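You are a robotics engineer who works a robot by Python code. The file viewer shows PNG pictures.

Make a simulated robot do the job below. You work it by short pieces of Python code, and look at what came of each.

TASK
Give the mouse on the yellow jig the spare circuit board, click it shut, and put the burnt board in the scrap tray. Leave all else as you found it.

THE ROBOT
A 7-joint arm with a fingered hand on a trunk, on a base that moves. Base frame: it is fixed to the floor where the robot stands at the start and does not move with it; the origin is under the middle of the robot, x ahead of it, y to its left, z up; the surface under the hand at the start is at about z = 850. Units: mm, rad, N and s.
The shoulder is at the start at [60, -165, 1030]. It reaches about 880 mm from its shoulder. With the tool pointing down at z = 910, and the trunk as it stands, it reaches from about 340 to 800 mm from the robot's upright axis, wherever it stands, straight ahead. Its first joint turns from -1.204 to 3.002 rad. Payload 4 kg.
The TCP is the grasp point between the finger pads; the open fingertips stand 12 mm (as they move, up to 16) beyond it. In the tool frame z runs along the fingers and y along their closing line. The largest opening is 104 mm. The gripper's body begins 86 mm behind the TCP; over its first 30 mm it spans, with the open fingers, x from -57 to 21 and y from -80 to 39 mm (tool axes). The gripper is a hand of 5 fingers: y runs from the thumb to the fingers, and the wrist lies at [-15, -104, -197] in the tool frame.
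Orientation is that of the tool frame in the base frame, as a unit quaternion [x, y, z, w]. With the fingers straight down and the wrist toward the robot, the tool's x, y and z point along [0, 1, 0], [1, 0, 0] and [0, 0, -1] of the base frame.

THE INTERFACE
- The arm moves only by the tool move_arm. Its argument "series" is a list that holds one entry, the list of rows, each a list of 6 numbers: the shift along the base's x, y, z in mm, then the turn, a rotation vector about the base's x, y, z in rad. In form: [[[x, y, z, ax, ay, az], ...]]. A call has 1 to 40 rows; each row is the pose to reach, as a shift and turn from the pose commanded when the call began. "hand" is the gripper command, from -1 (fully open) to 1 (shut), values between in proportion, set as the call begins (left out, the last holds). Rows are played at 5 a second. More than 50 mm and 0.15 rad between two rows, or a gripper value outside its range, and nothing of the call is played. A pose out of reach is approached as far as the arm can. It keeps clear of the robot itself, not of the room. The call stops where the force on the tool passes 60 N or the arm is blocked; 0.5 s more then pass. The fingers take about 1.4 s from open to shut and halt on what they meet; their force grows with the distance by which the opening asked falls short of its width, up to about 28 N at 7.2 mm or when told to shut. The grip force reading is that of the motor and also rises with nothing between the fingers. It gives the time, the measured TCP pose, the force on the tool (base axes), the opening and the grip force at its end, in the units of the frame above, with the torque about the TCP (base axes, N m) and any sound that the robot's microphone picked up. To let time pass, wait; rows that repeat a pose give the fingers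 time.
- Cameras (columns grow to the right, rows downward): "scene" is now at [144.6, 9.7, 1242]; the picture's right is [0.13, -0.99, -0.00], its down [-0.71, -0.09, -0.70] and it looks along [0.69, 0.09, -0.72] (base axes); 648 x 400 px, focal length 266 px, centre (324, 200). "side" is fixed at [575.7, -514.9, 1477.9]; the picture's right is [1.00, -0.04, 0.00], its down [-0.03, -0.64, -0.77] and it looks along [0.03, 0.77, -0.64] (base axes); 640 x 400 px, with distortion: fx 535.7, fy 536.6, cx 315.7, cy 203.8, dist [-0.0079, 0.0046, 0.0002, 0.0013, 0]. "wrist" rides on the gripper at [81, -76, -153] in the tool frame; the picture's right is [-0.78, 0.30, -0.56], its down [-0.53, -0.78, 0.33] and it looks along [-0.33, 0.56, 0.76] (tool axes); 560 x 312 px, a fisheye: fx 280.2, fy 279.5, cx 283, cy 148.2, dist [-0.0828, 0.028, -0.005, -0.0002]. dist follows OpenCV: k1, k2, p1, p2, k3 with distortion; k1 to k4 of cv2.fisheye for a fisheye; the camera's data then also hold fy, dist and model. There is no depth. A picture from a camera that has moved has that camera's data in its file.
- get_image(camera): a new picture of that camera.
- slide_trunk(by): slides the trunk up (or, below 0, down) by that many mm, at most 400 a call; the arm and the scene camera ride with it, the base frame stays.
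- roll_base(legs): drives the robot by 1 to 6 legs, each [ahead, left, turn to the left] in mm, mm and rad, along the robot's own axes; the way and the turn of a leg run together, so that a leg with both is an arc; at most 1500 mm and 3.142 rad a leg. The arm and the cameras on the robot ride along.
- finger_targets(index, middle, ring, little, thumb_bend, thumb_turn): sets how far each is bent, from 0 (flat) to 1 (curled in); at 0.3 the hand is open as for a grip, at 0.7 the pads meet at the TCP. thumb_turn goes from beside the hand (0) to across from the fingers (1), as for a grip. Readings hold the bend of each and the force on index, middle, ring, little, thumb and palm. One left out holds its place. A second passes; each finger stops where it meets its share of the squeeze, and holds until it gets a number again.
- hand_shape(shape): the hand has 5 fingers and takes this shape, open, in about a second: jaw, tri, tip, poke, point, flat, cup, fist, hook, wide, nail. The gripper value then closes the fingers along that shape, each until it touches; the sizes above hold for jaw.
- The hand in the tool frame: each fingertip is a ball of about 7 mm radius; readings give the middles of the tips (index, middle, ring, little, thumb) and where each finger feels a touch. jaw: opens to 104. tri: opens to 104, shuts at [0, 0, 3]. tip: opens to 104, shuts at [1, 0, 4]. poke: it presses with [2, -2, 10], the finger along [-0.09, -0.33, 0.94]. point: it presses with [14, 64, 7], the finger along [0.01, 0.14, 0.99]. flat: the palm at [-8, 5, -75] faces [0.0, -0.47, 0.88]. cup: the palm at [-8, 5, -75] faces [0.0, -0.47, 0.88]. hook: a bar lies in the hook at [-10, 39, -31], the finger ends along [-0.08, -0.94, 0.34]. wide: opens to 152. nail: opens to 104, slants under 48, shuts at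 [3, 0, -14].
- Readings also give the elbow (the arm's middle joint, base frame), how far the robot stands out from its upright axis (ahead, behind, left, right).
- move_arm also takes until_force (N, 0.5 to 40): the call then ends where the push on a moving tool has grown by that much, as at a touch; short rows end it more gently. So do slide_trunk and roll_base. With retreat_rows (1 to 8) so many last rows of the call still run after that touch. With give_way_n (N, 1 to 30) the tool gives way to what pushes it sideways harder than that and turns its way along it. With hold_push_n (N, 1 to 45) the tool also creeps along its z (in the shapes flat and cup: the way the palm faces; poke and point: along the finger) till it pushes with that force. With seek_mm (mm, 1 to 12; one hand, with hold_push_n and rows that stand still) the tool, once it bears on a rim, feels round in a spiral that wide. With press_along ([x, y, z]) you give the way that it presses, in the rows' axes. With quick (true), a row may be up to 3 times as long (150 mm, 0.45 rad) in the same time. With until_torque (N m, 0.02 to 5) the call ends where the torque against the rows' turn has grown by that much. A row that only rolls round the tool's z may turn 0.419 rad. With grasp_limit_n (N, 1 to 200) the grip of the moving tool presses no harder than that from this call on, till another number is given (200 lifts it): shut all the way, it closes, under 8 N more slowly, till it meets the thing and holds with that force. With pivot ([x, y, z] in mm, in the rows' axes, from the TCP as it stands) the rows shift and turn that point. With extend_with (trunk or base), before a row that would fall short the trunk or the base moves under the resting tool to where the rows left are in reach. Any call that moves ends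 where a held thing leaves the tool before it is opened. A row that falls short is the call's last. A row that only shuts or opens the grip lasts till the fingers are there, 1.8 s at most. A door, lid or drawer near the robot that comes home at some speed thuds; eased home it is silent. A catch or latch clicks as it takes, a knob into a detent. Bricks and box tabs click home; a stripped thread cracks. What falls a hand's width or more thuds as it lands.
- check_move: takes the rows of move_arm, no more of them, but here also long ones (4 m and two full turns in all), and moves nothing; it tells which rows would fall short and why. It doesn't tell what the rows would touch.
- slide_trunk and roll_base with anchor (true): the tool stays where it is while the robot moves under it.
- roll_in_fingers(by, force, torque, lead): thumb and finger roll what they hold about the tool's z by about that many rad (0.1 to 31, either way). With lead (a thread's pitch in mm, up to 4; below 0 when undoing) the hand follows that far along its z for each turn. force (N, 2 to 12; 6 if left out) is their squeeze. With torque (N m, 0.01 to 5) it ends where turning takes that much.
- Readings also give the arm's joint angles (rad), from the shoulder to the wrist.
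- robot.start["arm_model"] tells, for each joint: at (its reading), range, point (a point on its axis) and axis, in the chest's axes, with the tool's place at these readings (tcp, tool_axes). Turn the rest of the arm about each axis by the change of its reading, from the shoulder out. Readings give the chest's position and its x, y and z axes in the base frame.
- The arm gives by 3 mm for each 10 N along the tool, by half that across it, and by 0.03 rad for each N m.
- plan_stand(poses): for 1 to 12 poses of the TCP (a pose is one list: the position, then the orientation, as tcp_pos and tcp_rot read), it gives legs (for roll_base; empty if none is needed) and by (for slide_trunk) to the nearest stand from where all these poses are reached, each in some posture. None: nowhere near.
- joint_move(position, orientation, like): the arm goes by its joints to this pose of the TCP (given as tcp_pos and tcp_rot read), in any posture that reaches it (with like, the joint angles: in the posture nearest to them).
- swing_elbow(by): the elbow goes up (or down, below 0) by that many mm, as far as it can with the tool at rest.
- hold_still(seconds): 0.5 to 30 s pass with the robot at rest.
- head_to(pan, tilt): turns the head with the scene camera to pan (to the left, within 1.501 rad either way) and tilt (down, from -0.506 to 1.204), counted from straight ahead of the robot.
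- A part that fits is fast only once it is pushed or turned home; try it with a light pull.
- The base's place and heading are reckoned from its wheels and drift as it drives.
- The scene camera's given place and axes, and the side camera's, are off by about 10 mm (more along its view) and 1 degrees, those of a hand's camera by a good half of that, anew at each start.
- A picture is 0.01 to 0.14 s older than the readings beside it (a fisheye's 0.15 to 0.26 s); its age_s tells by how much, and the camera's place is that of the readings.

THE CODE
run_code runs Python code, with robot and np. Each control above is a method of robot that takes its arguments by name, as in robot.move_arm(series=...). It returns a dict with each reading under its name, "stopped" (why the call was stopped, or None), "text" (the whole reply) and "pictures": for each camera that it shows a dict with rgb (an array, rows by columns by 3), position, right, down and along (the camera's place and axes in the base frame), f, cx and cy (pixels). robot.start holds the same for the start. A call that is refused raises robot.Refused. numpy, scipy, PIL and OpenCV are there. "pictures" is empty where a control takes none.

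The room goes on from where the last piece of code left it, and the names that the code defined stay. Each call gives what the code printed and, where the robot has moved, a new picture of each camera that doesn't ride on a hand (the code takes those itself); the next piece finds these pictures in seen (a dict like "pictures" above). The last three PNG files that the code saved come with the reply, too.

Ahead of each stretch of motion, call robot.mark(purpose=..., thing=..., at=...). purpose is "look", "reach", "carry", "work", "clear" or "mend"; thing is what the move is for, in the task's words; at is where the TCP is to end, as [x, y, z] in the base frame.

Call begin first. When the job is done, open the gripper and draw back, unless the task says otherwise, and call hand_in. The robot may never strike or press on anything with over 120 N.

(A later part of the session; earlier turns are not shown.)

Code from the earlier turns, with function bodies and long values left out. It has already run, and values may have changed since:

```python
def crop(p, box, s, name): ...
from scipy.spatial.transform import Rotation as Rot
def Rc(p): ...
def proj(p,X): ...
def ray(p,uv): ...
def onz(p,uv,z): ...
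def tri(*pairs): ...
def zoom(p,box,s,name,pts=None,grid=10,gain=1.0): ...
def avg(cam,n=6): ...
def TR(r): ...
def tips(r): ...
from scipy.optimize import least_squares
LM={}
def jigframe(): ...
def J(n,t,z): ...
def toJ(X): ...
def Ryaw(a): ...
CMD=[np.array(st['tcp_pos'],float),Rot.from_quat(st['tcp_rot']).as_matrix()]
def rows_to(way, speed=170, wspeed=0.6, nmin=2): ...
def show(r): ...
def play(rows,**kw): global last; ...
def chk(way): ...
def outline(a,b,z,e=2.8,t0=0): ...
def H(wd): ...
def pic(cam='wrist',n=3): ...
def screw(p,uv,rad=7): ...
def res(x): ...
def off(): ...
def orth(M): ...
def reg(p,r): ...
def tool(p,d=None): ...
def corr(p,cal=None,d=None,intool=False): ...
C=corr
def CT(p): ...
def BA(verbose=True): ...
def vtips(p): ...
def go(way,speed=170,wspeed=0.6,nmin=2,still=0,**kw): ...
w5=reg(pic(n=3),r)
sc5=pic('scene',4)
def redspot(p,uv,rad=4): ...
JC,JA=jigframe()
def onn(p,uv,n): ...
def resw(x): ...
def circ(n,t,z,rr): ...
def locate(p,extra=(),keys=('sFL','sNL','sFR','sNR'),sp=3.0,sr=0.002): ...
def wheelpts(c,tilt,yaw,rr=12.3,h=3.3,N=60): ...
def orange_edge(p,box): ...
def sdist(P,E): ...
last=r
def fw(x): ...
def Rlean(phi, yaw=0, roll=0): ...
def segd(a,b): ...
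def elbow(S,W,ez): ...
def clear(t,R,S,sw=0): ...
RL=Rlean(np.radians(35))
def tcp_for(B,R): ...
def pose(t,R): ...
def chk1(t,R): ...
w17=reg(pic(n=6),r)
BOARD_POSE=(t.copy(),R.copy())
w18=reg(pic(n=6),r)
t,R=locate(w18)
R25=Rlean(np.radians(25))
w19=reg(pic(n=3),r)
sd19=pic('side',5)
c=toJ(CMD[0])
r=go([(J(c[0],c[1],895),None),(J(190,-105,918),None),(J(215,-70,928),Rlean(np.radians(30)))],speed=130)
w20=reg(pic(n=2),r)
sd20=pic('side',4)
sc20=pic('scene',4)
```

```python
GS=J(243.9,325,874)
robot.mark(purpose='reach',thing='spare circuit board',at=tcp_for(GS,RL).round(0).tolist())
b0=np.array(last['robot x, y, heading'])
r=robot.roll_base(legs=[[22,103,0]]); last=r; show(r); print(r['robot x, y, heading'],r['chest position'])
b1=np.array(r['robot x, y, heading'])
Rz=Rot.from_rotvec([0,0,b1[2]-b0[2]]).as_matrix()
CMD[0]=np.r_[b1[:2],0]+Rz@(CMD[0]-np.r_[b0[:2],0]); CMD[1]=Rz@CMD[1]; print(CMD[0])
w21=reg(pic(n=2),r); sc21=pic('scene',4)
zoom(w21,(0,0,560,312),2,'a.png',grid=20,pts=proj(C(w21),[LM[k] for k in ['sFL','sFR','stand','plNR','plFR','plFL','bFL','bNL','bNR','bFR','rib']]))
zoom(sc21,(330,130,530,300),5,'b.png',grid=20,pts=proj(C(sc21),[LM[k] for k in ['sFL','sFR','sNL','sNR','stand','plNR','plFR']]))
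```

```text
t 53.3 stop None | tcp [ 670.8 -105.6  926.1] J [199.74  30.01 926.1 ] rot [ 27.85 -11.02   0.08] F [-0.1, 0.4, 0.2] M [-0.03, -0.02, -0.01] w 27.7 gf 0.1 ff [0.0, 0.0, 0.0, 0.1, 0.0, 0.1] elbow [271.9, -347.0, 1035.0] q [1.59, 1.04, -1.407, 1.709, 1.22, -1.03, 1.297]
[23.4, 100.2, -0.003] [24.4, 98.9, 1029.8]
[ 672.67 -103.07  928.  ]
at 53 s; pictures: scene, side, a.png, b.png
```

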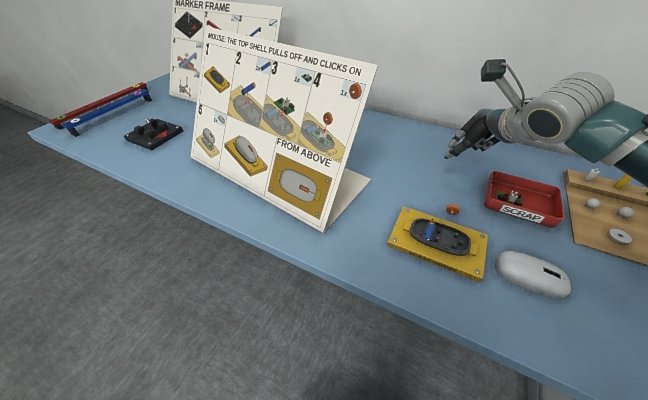

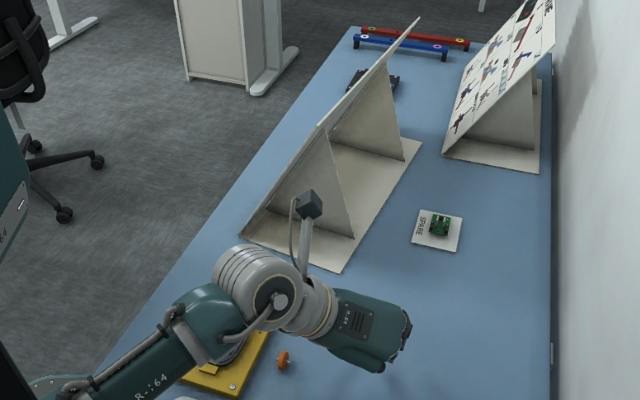

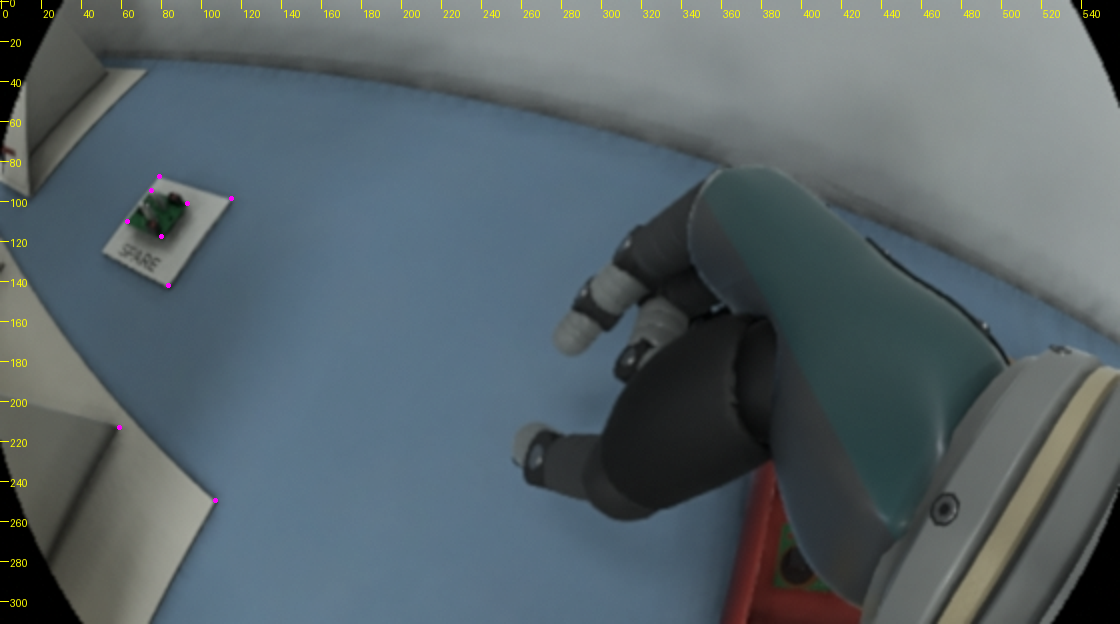

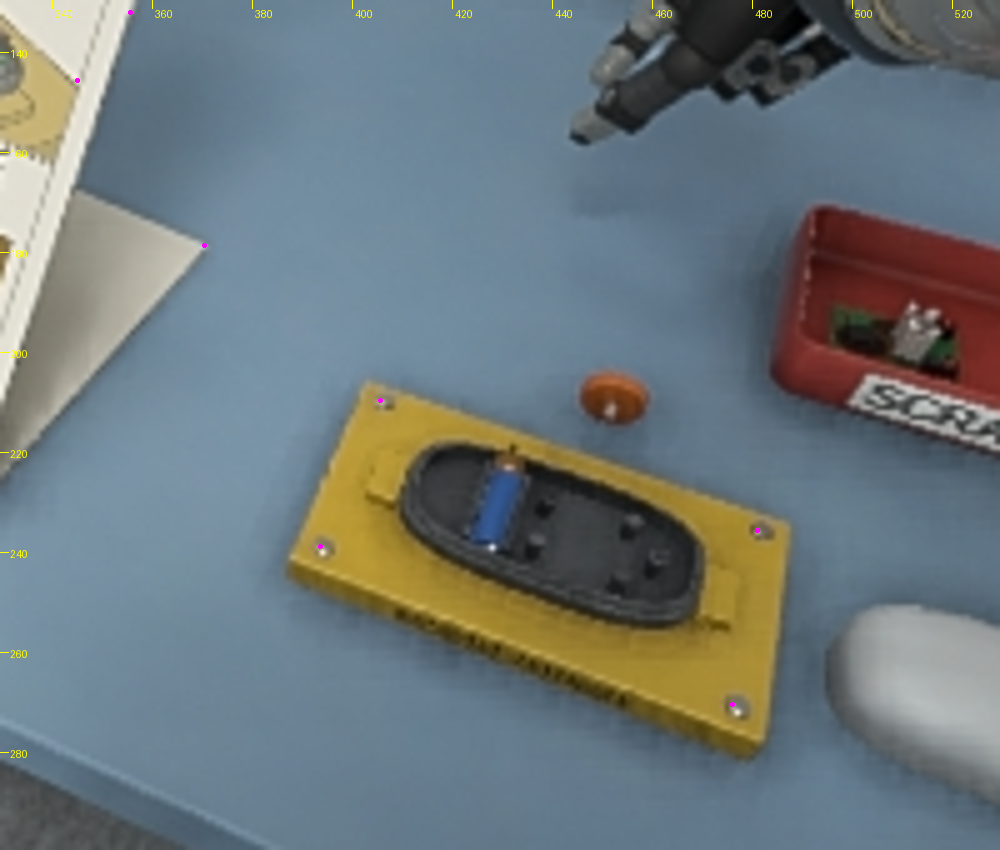

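```python
CMD[0]=(CMD[0]+tool(w21)[0])/2
S=np.array([60+23.4,-165+100.2,1029.])
for B in [J(235,150,920),J(244,290,897),GS,GS+[0,0,14]]: print(clear(tcp_for(B,RL),RL,S,0.1))
r=go([(tcp_for(J(236,170,918),RL),RL),(tcp_for(J(244,292,896),RL),RL)],speed=140,still=2)
w22=reg(pic(n=8),r); sd22=pic('side',3)
t,R=tool(w22); W=t+R@[-15,-104,-197]; print('fore clear',segd(np.array(r['elbow']),W)-48)
zoom(w22,(0,0,560,312),2,'a.png',grid=20,pts=proj(C(w22),[LM[k] for k in ['stand','plNR','plFR','plFL','bFL','bNL','bNR','bFR','rib']]))
zoom(w22,(170,140,310,260),8,'b.png',grid=5,gain=1.4)
```

```text
{'d': 524, 'fore': 122, 'wrist': 104, 'cam': 74, 'hand': 120, 'upper': 371}
{'d': 591, 'fore': 40, 'wrist': 26, 'cam': 64, 'hand': 42, 'upper': 240}
{'d': 609, 'fore': 33, 'wrist': 34, 'cam': 72, 'hand': 50, 'upper': 202}
{'d': 610, 'fore': 27, 'wrist': 27, 'cam': 65, 'hand': 43, 'upper': 203}
t 56.3 stop None | tcp [808.1 118.9 897. ] J [245.56 289.15 897.  ] rot [ 32.43 -12.84  -0.03] F [-0.8, 0.2, 0.5] M [-0.02, 0.01, 0.01] w 27.7 gf 0.1 ff [0.1, 0.0, 0.0, 0.0, 0.0, 0.0] elbow [410.5, -153.4, 1024.7] q [1.546, 0.323, -1.433, 1.058, 1.052, -0.915, 1.438]
   mean force [-0.13, -0.05, 0.09]
   joints allow a turn about the tool's z of [0.873, -0.698]
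fore clear 41.40569516620002
at 56 s; pictures: scene, side, a.png, b.png
```

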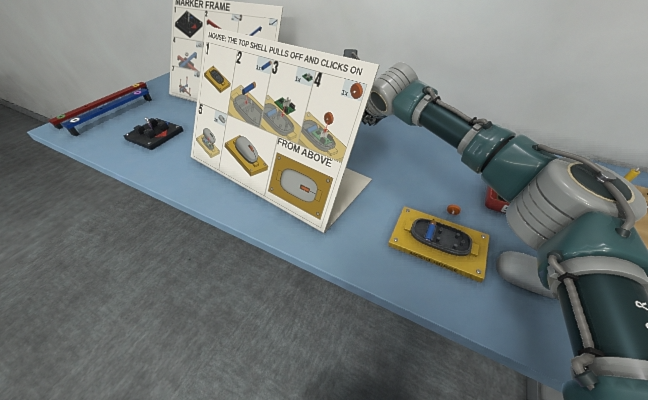

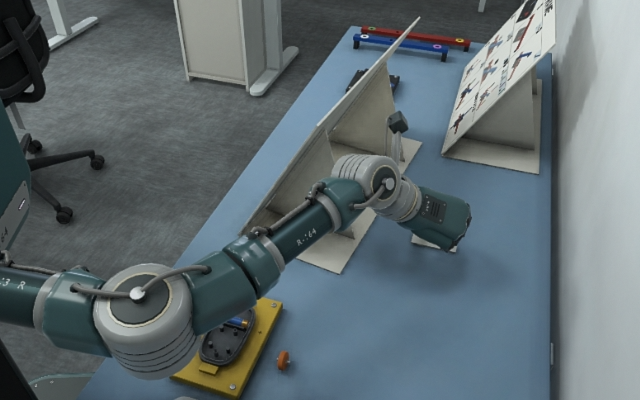

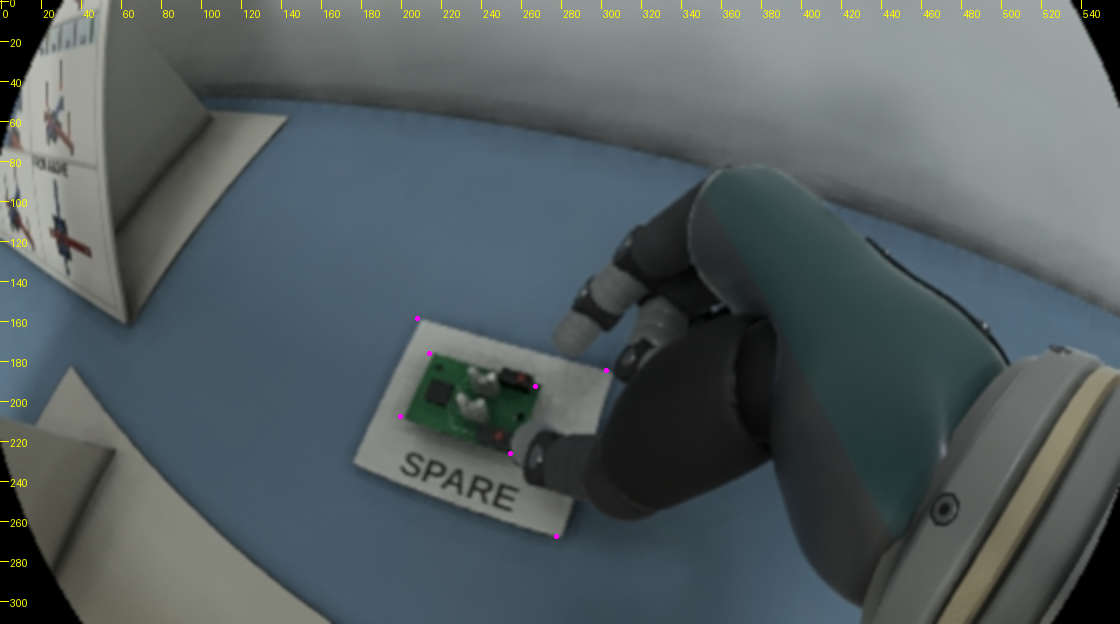

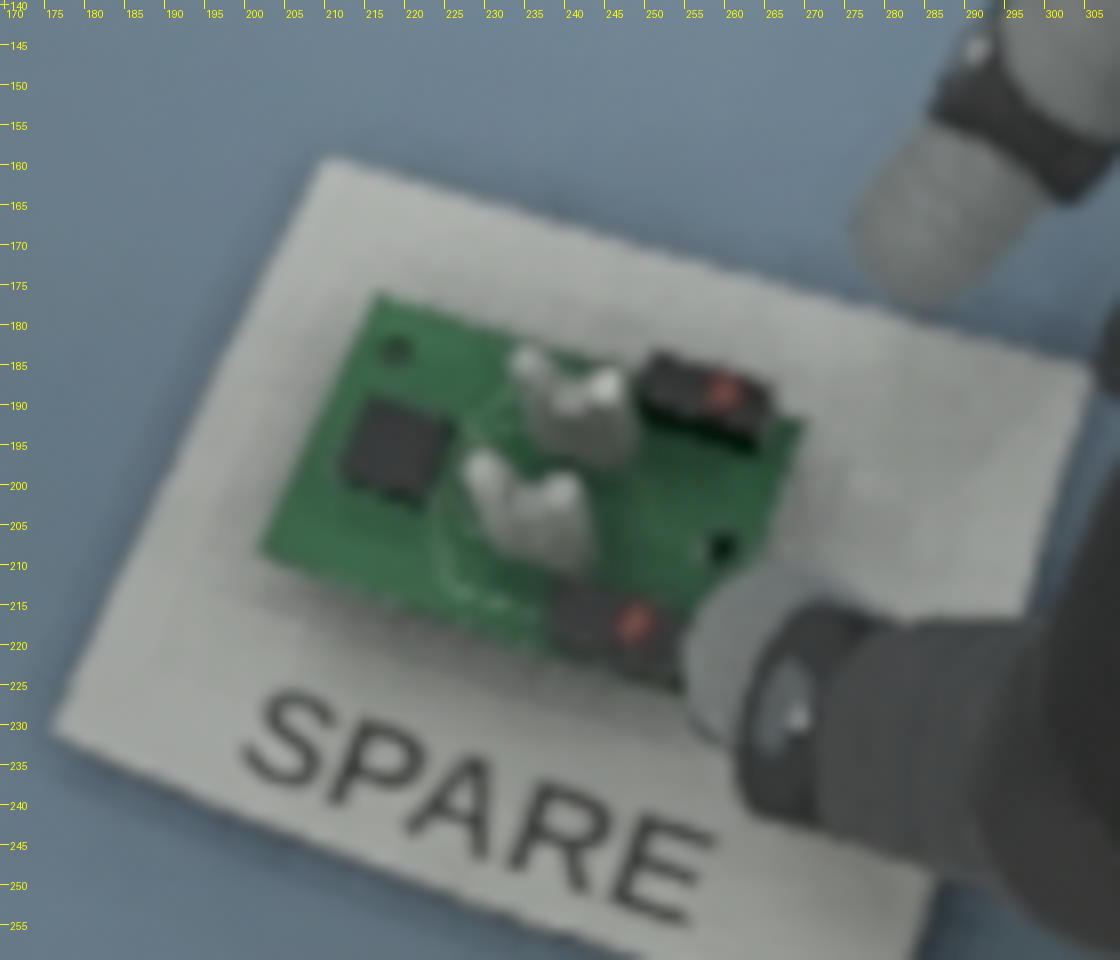

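```python
BM={'FB':(16,8,0),'NB':(-16,8,0),'FF':(16,-40,0),'NF':(-16,-40,0),'rN':(-12.75,-32.9,7.65),'rF':(12.75,-32.9,7.65),'hB':(10.2,3,0),'hF':(0.1,-36,0),
 'tFB':(5.6,-16,17.4),'tFF':(5.6,-24,17.4),'tNB':(-5.6,-16,17.4),'tNF':(-5.6,-24,17.4)}
BM={k:np.array(v,float)-[0,-20,0] for k,v in BM.items()}   # origin on the board's top, between the forks
def darkspot(p,uv,rad=3.5):
    a=p['rgb'].astype(float)[...,1]; u,v=uv; U,V=np.meshgrid(np.arange(a.shape[1]),np.arange(a.shape[0]))
    for it in range(4):
        d=np.hypot(U-u,V-v); bg=np.median(a[(d>rad-1)&(d<=rad+0.5)]); y=(bg-a)*(d<=rad); wt=np.clip(y-0.3*y.max(),0,None)
        u=(U*wt).sum()/wt.sum(); v=(V*wt).sum()/wt.sum()
    return (round(u,2),round(v,2))
def bpose(x): return J(*x[:3]), Rot.from_euler('z',JA).as_matrix()@Rot.from_rotvec(x[3:6]).as_matrix()
def bpts(x,keys=None):
    o,Rb=bpose(x); return np.array([o+Rb@BM[k] for k in (keys or BM)])
def fitboard(p,O,x0,sig):
    x0=np.array(x0,float); q=C(p)
    def f(x): return np.r_[np.concatenate([(proj(q,bpts(x,[k]))[0]-uv)/s for k,uv,s in O]),(x-x0)/sig]
    s=least_squares(f,x0,x_scale=[1,1,1,.02,.02,.02]); 
    print('board',s.x[:3],np.degrees(s.x[3:]),{k:(proj(q,bpts(s.x,[k]))[0]-uv).round(1).tolist() for k,uv,_ in O}); return s.x
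O=[('FB',(216.3,175.7),.6),('NB',(201.3,208.7),.6),('FF',(270.5,191.8),.6),('rN',redspot(w22,(248.8,217.3)),.3),('rF',redspot(w22,(260,188.6)),.3),('hB',darkspot(w22,(219.2,183.2)),.3),('hF',darkspot(w22,(259.7,207.8),3),.3),
 ('tFB',(235,184.3),.6),('tFF',(245.3,187.2),.6),('tNB',(229.8,197.5),.6),('tNF',(240.2,200.2),.6)]
print(O)
xs=fitboard(w22,O,[244,323.6,863,0,0,0],[5,5,1.5,.01,.01,.05])
xs2=fitboard(w22,O,[244,323.6,863,0,0,0],[5,5,15,.1,.1,.05])
zoom(w22,(190,165,280,235),12,'a.png',grid=5,gain=1.4,pts=proj(C(w22),bpts(xs)))
print(toJ(tool(w22)[0]),toJ(CMD[0]))
```

```text
[('FB', (216.3, 175.7), 0.6), ('NB', (201.3, 208.7), 0.6), ('FF', (270.5, 191.8), 0.6), ('rN', (np.float64(248.94), np.float64(217.47)), 0.3), ('rF', (np.float64(260.14), np.float64(188.51)), 0.3), ('hB', (np.float64(219.06), np.float64(183.39)), 0.3), ('hF', (np.float64(259.87), np.float64(208.14)), 0.3), ('tFB', (235, 184.3), 0.6), ('tFF', (245.3, 187.2), 0.6), ('tNB', (229.8, 197.5), 0.6), ('tNF', (240.2, 200.2), 0.6)]
board [244.25 321.4  863.18] [-0.02  0.21  0.15] {'FB': [0.1, 0.2], 'NB': [-0.1, -0.0], 'FF': [0.2, 0.1], 'rN': [0.3, 0.1], 'rF': [0.2, 0.1], 'hB': [0.0, -0.1], 'hF': [-0.4, -0.3], 'tFB': [0.1, 0.2], 'tFF': [-0.3, 0.3], 'tNB': [-0.2, -0.2], 'tNF': [-0.5, 0.3]}
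board [244.12 321.33 863.44] [-0.06  0.53  0.14] {'FB': [0.1, 0.3], 'NB': [-0.2, -0.0], 'FF': [0.3, 0.2], 'rN': [0.3, 0.1], 'rF': [0.3, 0.1], 'hB': [-0.0, -0.0], 'hF': [-0.4, -0.3], 'tFB': [0.1, 0.1], 'tFF': [-0.2, 0.2], 'tNB': [-0.2, -0.3], 'tNF': [-0.5, 0.2]}
[245.73 289.52 897.28] [245.1  289.85 898.89]
at 56 s; pictures: a.png
```

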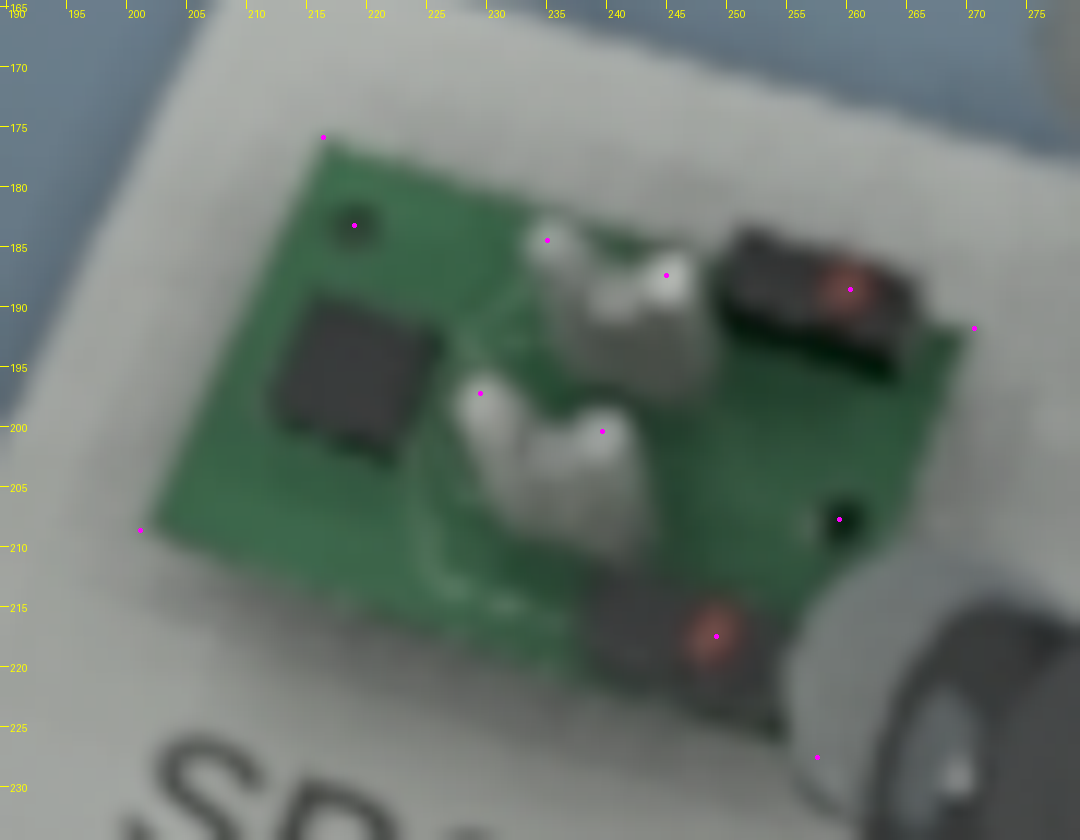

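```python
CMD[0]=tool(w22)[0].copy()
xs=(xs+xs2)/2
TS=J(xs[0]+0.6,xs[1]-1.65,xs[2]+14.4)
robot.mark(purpose='reach',thing='spare circuit board',at=TS.round(0).tolist())
r=go([(J(xs[0]+0.6,xs[1]-9,xs[2]+24),None),(TS,None)],speed=55,still=2,hand=H(24))
w23=reg(pic(n=6),r); print(r['fingertips'])
pp=dict(zip(BM,proj(C(w23),bpts(xs))))
zoom(w23,(225,155,325,245),11,'a.png',grid=5,gain=1.4,pts=list(pp.values())+list(proj(C(w23),vtips(w23)[[0,4]])))
print(toJ(tool(w23)[0]))
```

```text
t 58.4 stop None | tcp [817.1 145.3 879.3] J [244.3  317.01 879.3 ] rot [ 32.43 -12.84  -0.03] F [-0.1, -0.2, 0.9] M [0.02, 0.03, 0.01] w 25.4 gf 0.0 ff [0.3, 0.0, 0.0, 0.0, 0.3, 0.0] elbow [417.2, -125.2, 1017.6] q [1.52, 0.237, -1.454, 0.963, 1.028, -0.871, 1.452]
   mean force [0.21, 0.12, 0.31]
   touch [[-5.6, 15.7, 5.0], None, None, None, None]
   joints allow a turn about the tool's z of [0.698, -0.524]
[[-0.1, 19.0, 3.9], [-8.1, -3.7, -46.7], [-25.7, -6.8, -55.0], [-35.8, -8.9, -61.4], [-0.2, -19.8, 3.6]]
[243.43 318.05 878.39]
at 58 s; pictures: scene, side, a.png
```

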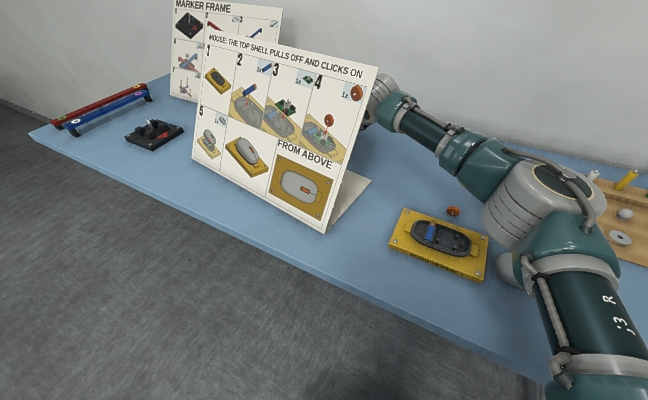

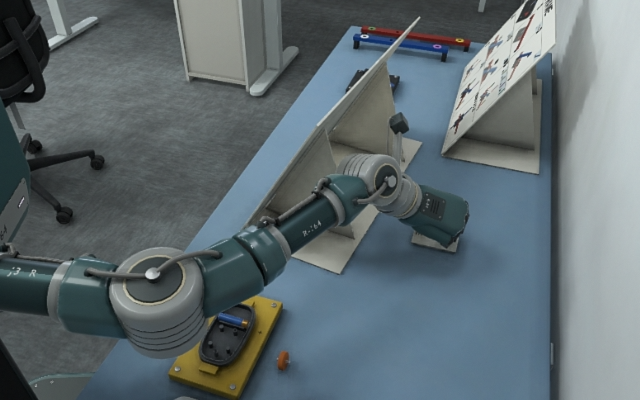

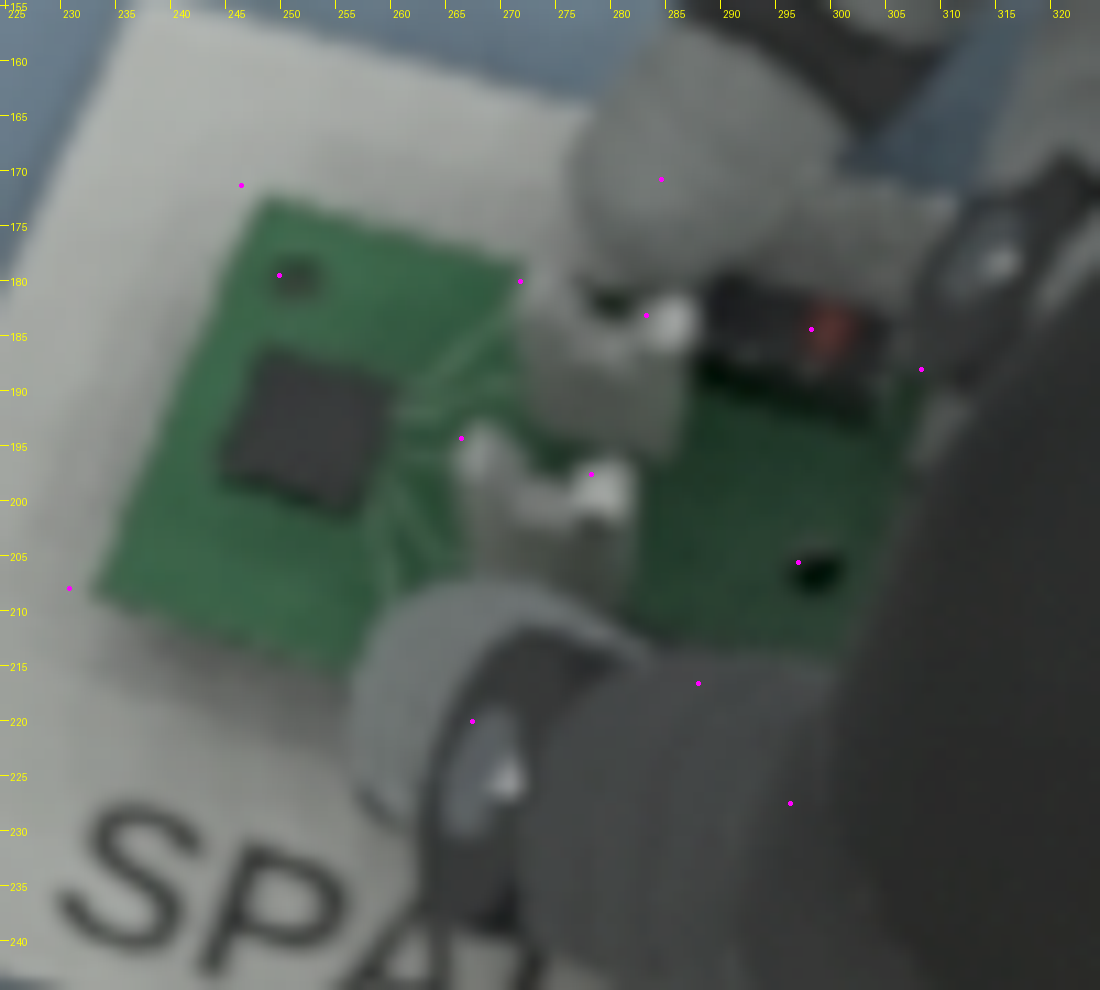

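```python
O=[('FB',(248.6,171.8),.6),('NB',(232.5,208.8),.6),('rF',redspot(w23,(300,185)),.3),('hB',darkspot(w23,(251.5,179.8),4),.3),('hF',darkspot(w23,(298.7,206.5),4),.3),
 ('tFF',(285.6,183.7),.6),('tNB',(268.2,195.5),.6),('tNF',(279.3,199),.6)]
x23=fitboard(w23,O,np.r_[xs[:3],0,0,0],[5,5,1.5,.01,.01,.05])
print('tcp rel board',toJ(tool(w23)[0])-x23[:3], 'tips',toJ(vtips(w23))[[0,4]]-x23[:3])
print('old board: tcp rel',toJ(BOARD_POSE[0])-[0,-20,877.6])
```

```text
board [243.89 320.04 863.75] [-0.21 -0.22 -0.07] {'FB': [-0.6, -0.1], 'NB': [-0.2, -0.1], 'rF': [0.1, 0.5], 'hB': [0.1, 0.0], 'hF': [0.0, -0.4], 'tFF': [-0.6, 0.2], 'tNB': [-0.1, -0.3], 'tNF': [0.6, -0.4]}
tcp rel board [-0.46 -2.   14.64] tips [[ 18.54   0.13  11.42]
 [-20.26  -0.09  11.54]]
old board: tcp rel [ 1.04  0.05 13.34]
at 58 s; pictures: none, as the robot has not moved
```

```python
def dJ(n,t,z): return J(n,t,z)-J(0,0,0)
CMD[0]=tool(w23)[0].copy()
d=dJ(0.8,1.4,0.3)
r=play([np.r_[d,0,0,0]]*5,hand=1.0,grasp_limit_n=7)
print(r['fingertips'])
w24=reg(pic(n=6),r)
pp=dict(zip(BM,proj(C(w24),bpts(x23))))
zoom(w24,(225,155,325,245),11,'a.png',grid=5,gain=1.4,pts=list(pp.values())+list(proj(C(w24),vtips(w24)[[0,4]])))
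print(toJ(tool(w24)[0]))
```

```text
t 59.9 stop None | tcp [818.9 147.7 878.8] J [245.1 319.9 878.8] rot [ 32.43 -12.84  -0.03] F [-0.1, 0.9, 0.0] M [0.02, -0.02, 0.0] w 13.0 gf 7.1 ff [6.1, 0.0, 0.0, 0.0, 6.1, 0.0] elbow [415.5, -122.8, 1020.4] q [1.522, 0.23, -1.452, 0.955, 1.03, -0.871, 1.449]
   mean force [-0.25, 0.05, -0.28]
   touch [[0.9, 7.6, 4.2], None, None, None, [0.1, -6.8, 2.9]]
   joints allow a turn about the tool's z of [0.698, -0.524]
[[1.6, 13.1, 3.8], [-7.7, -3.9, -52.6], [-24.3, -7.3, -59.7], [-36.3, -8.3, -66.4], [0.3, -12.5, 2.0]]
[244.69 319.73 879.16]
at 60 s; pictures: scene, side, a.png
```

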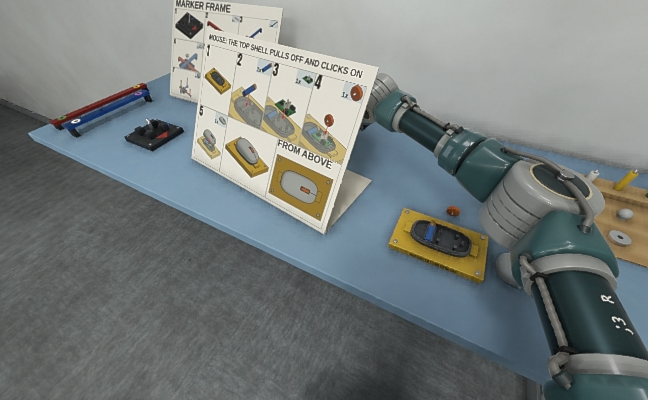

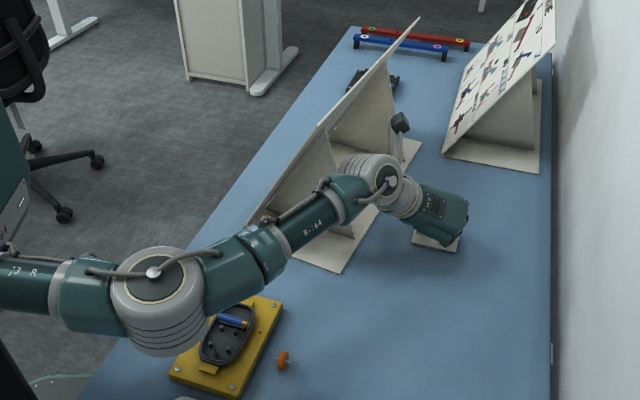

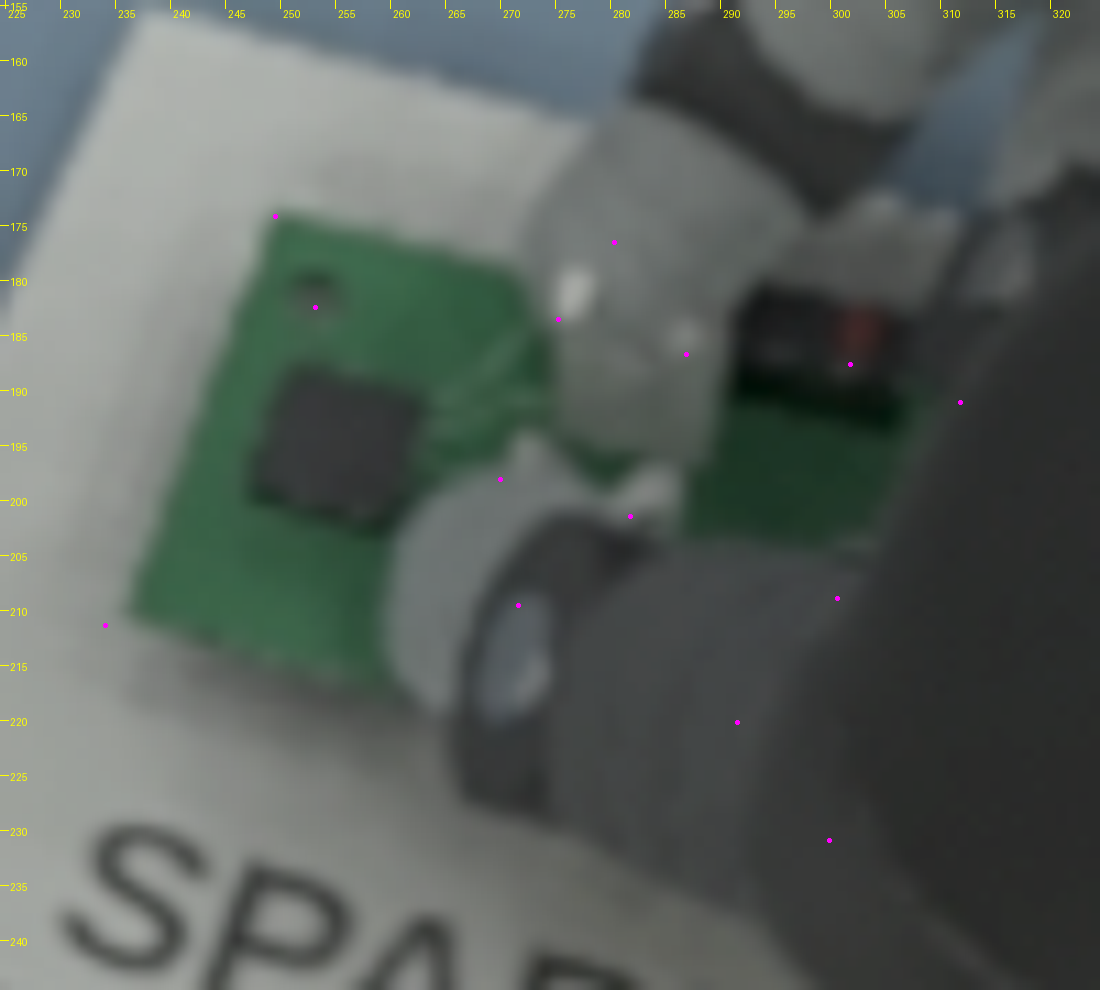

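```python
CMD[0]=(CMD[0]+tool(w24)[0])/2
c=toJ(CMD[0])
robot.mark(purpose='carry',thing='spare circuit board',at=J(0.5,-20,892).round(0).tolist())
r=go([(J(c[0],c[1],c[2]+11),None),(J(246,285,898),None),(J(236,170,921),None),(J(120,45,935),None),(J(15,-18,928),None),(J(0.5,-20,910),None)],speed=130,still=2)
w25=reg(pic(n=8),r); print(r['fingertips']); t,R=locate(w25,sp=5,sr=0.004)
zoom(w25,(140,20,400,290),4,'a.png',grid=20,gain=1.3,pts=proj(C(w25),[LM[k] for k in ['sFL','sNL','sFR','sNR','cross']]))
zoom(w25,(215,155,325,255),10,'b.png',grid=5,gain=1.6)
```

```text
t 65.1 stop None | tcp [465.5 -80.6 910. ] J [ -0.5 -21.7 910. ] rot [ 32.43 -12.84  -0.03] F [0.0, 0.2, 0.3] M [0.01, 0.0, -0.01] w 13.4 gf 6.5 ff [6.1, 0.1, 0.0, 0.0, 6.1, 0.1] elbow [120.3, -403.1, 1033.0] q [1.435, 1.513, -1.286, 2.463, 1.093, -1.025, 1.676]
   mean force [-0.02, 0.27, -0.2]
   touch [[0.9, 8.1, 2.9], None, None, None, [0.0, -6.9, 3.2]]
   joints allow a turn about the tool's z of [1.571, -0.524]
[[1.0, 12.1, 3.9], [-7.9, -3.8, -58.1], [-25.0, -4.6, -64.4], [-36.6, -6.1, -70.2], [-0.1, -13.1, 2.0]]
located ['sFL', 'sNL', 'sNR'] res [ 0.1  0.1 -0.1 -0.   0.  -0. ] d [ 1.08  1.38 -0.52] J [ -0.55 -19.69 909.84] rot [ 32.4  -12.8   -0.08] cmd-true [ 0.87 -0.67  0.16]
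at 65 s; pictures: scene, side, a.png, b.png
```

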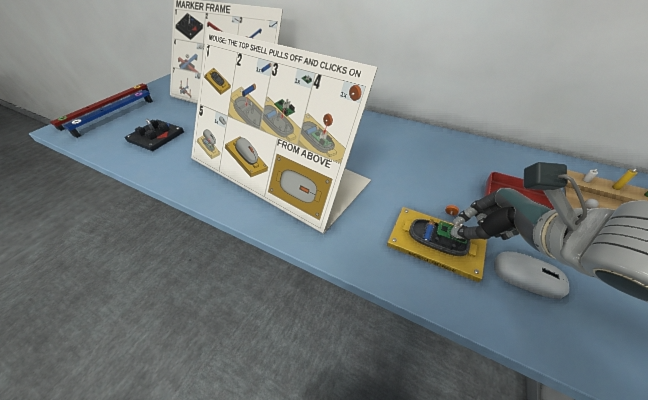

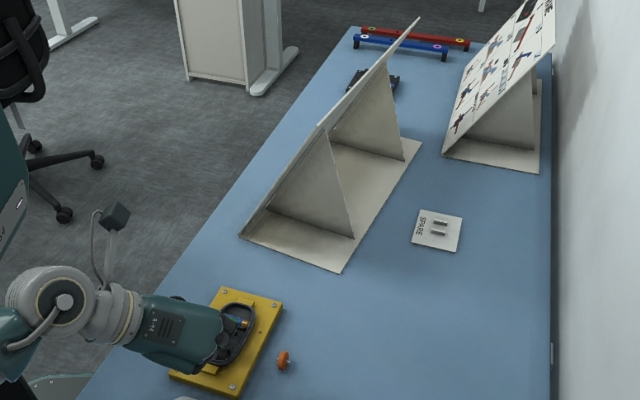

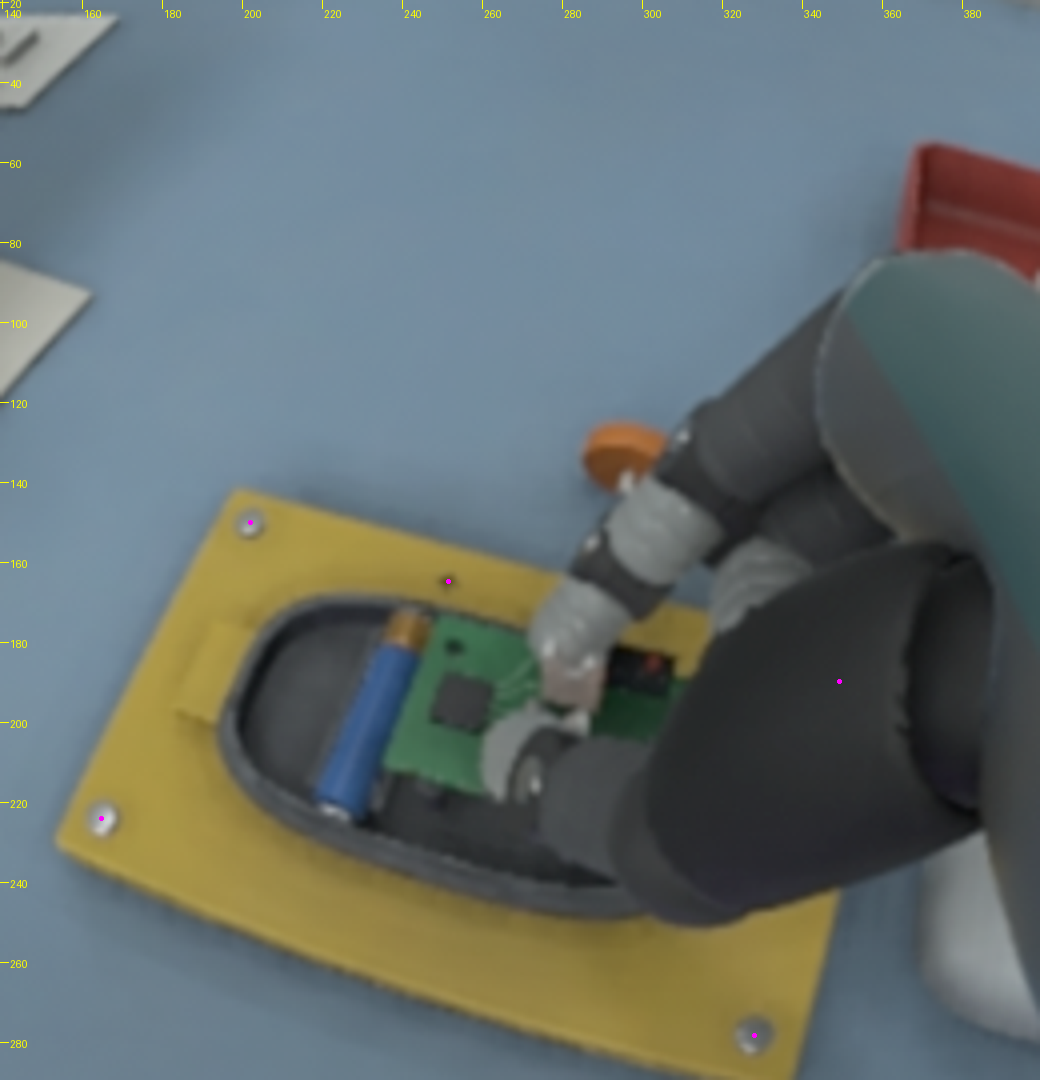

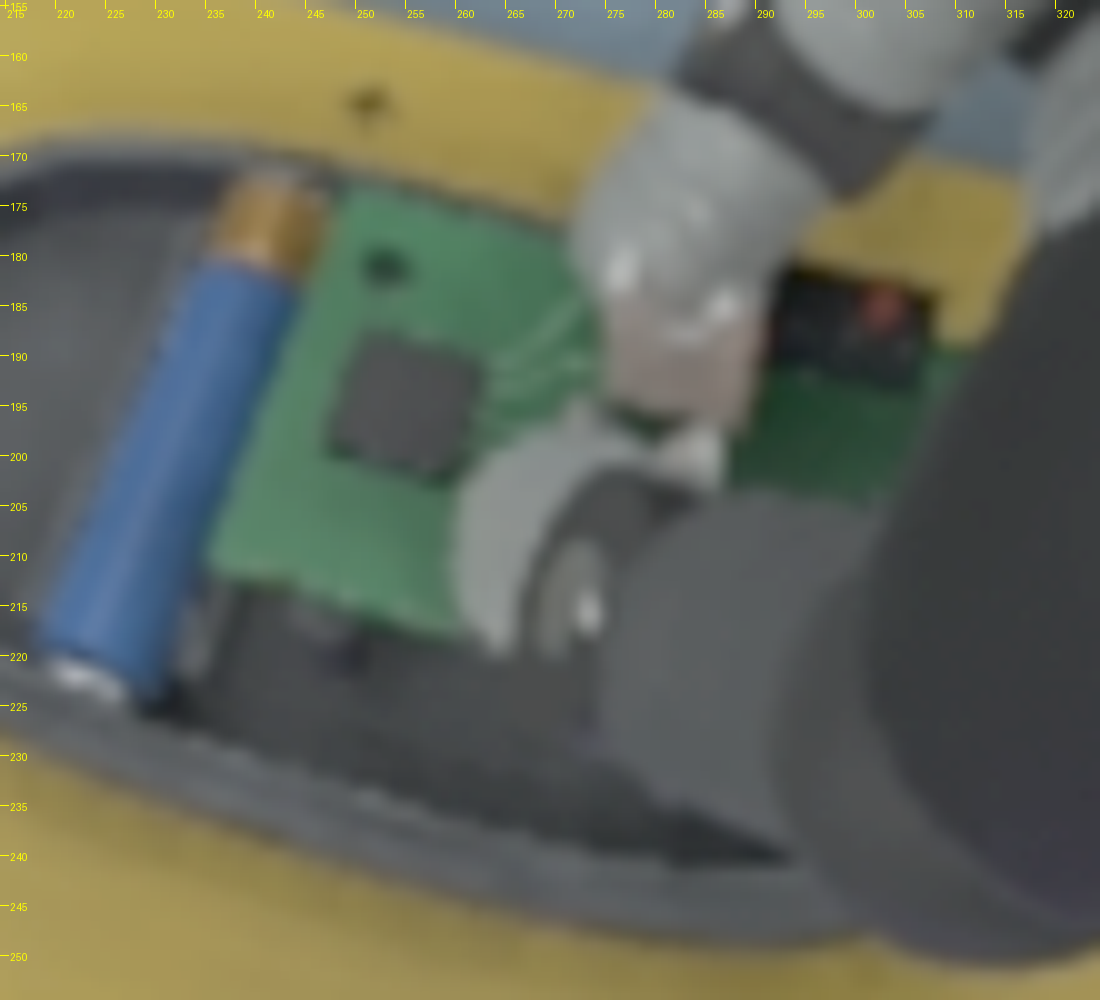

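```python
w25['rgb']=pic(n=16)['rgb']
zoom(w25,(230,165,315,225),13,'a.png',grid=5,gain=1.5)
zoom(w17,(230,165,315,225),13,'b.png',grid=5,gain=1.5)
zoom(w23,(228,165,313,225),13,'c.png',grid=5,gain=1.5)
```

```text
at 65 s; pictures: a.png, b.png, c.png
```

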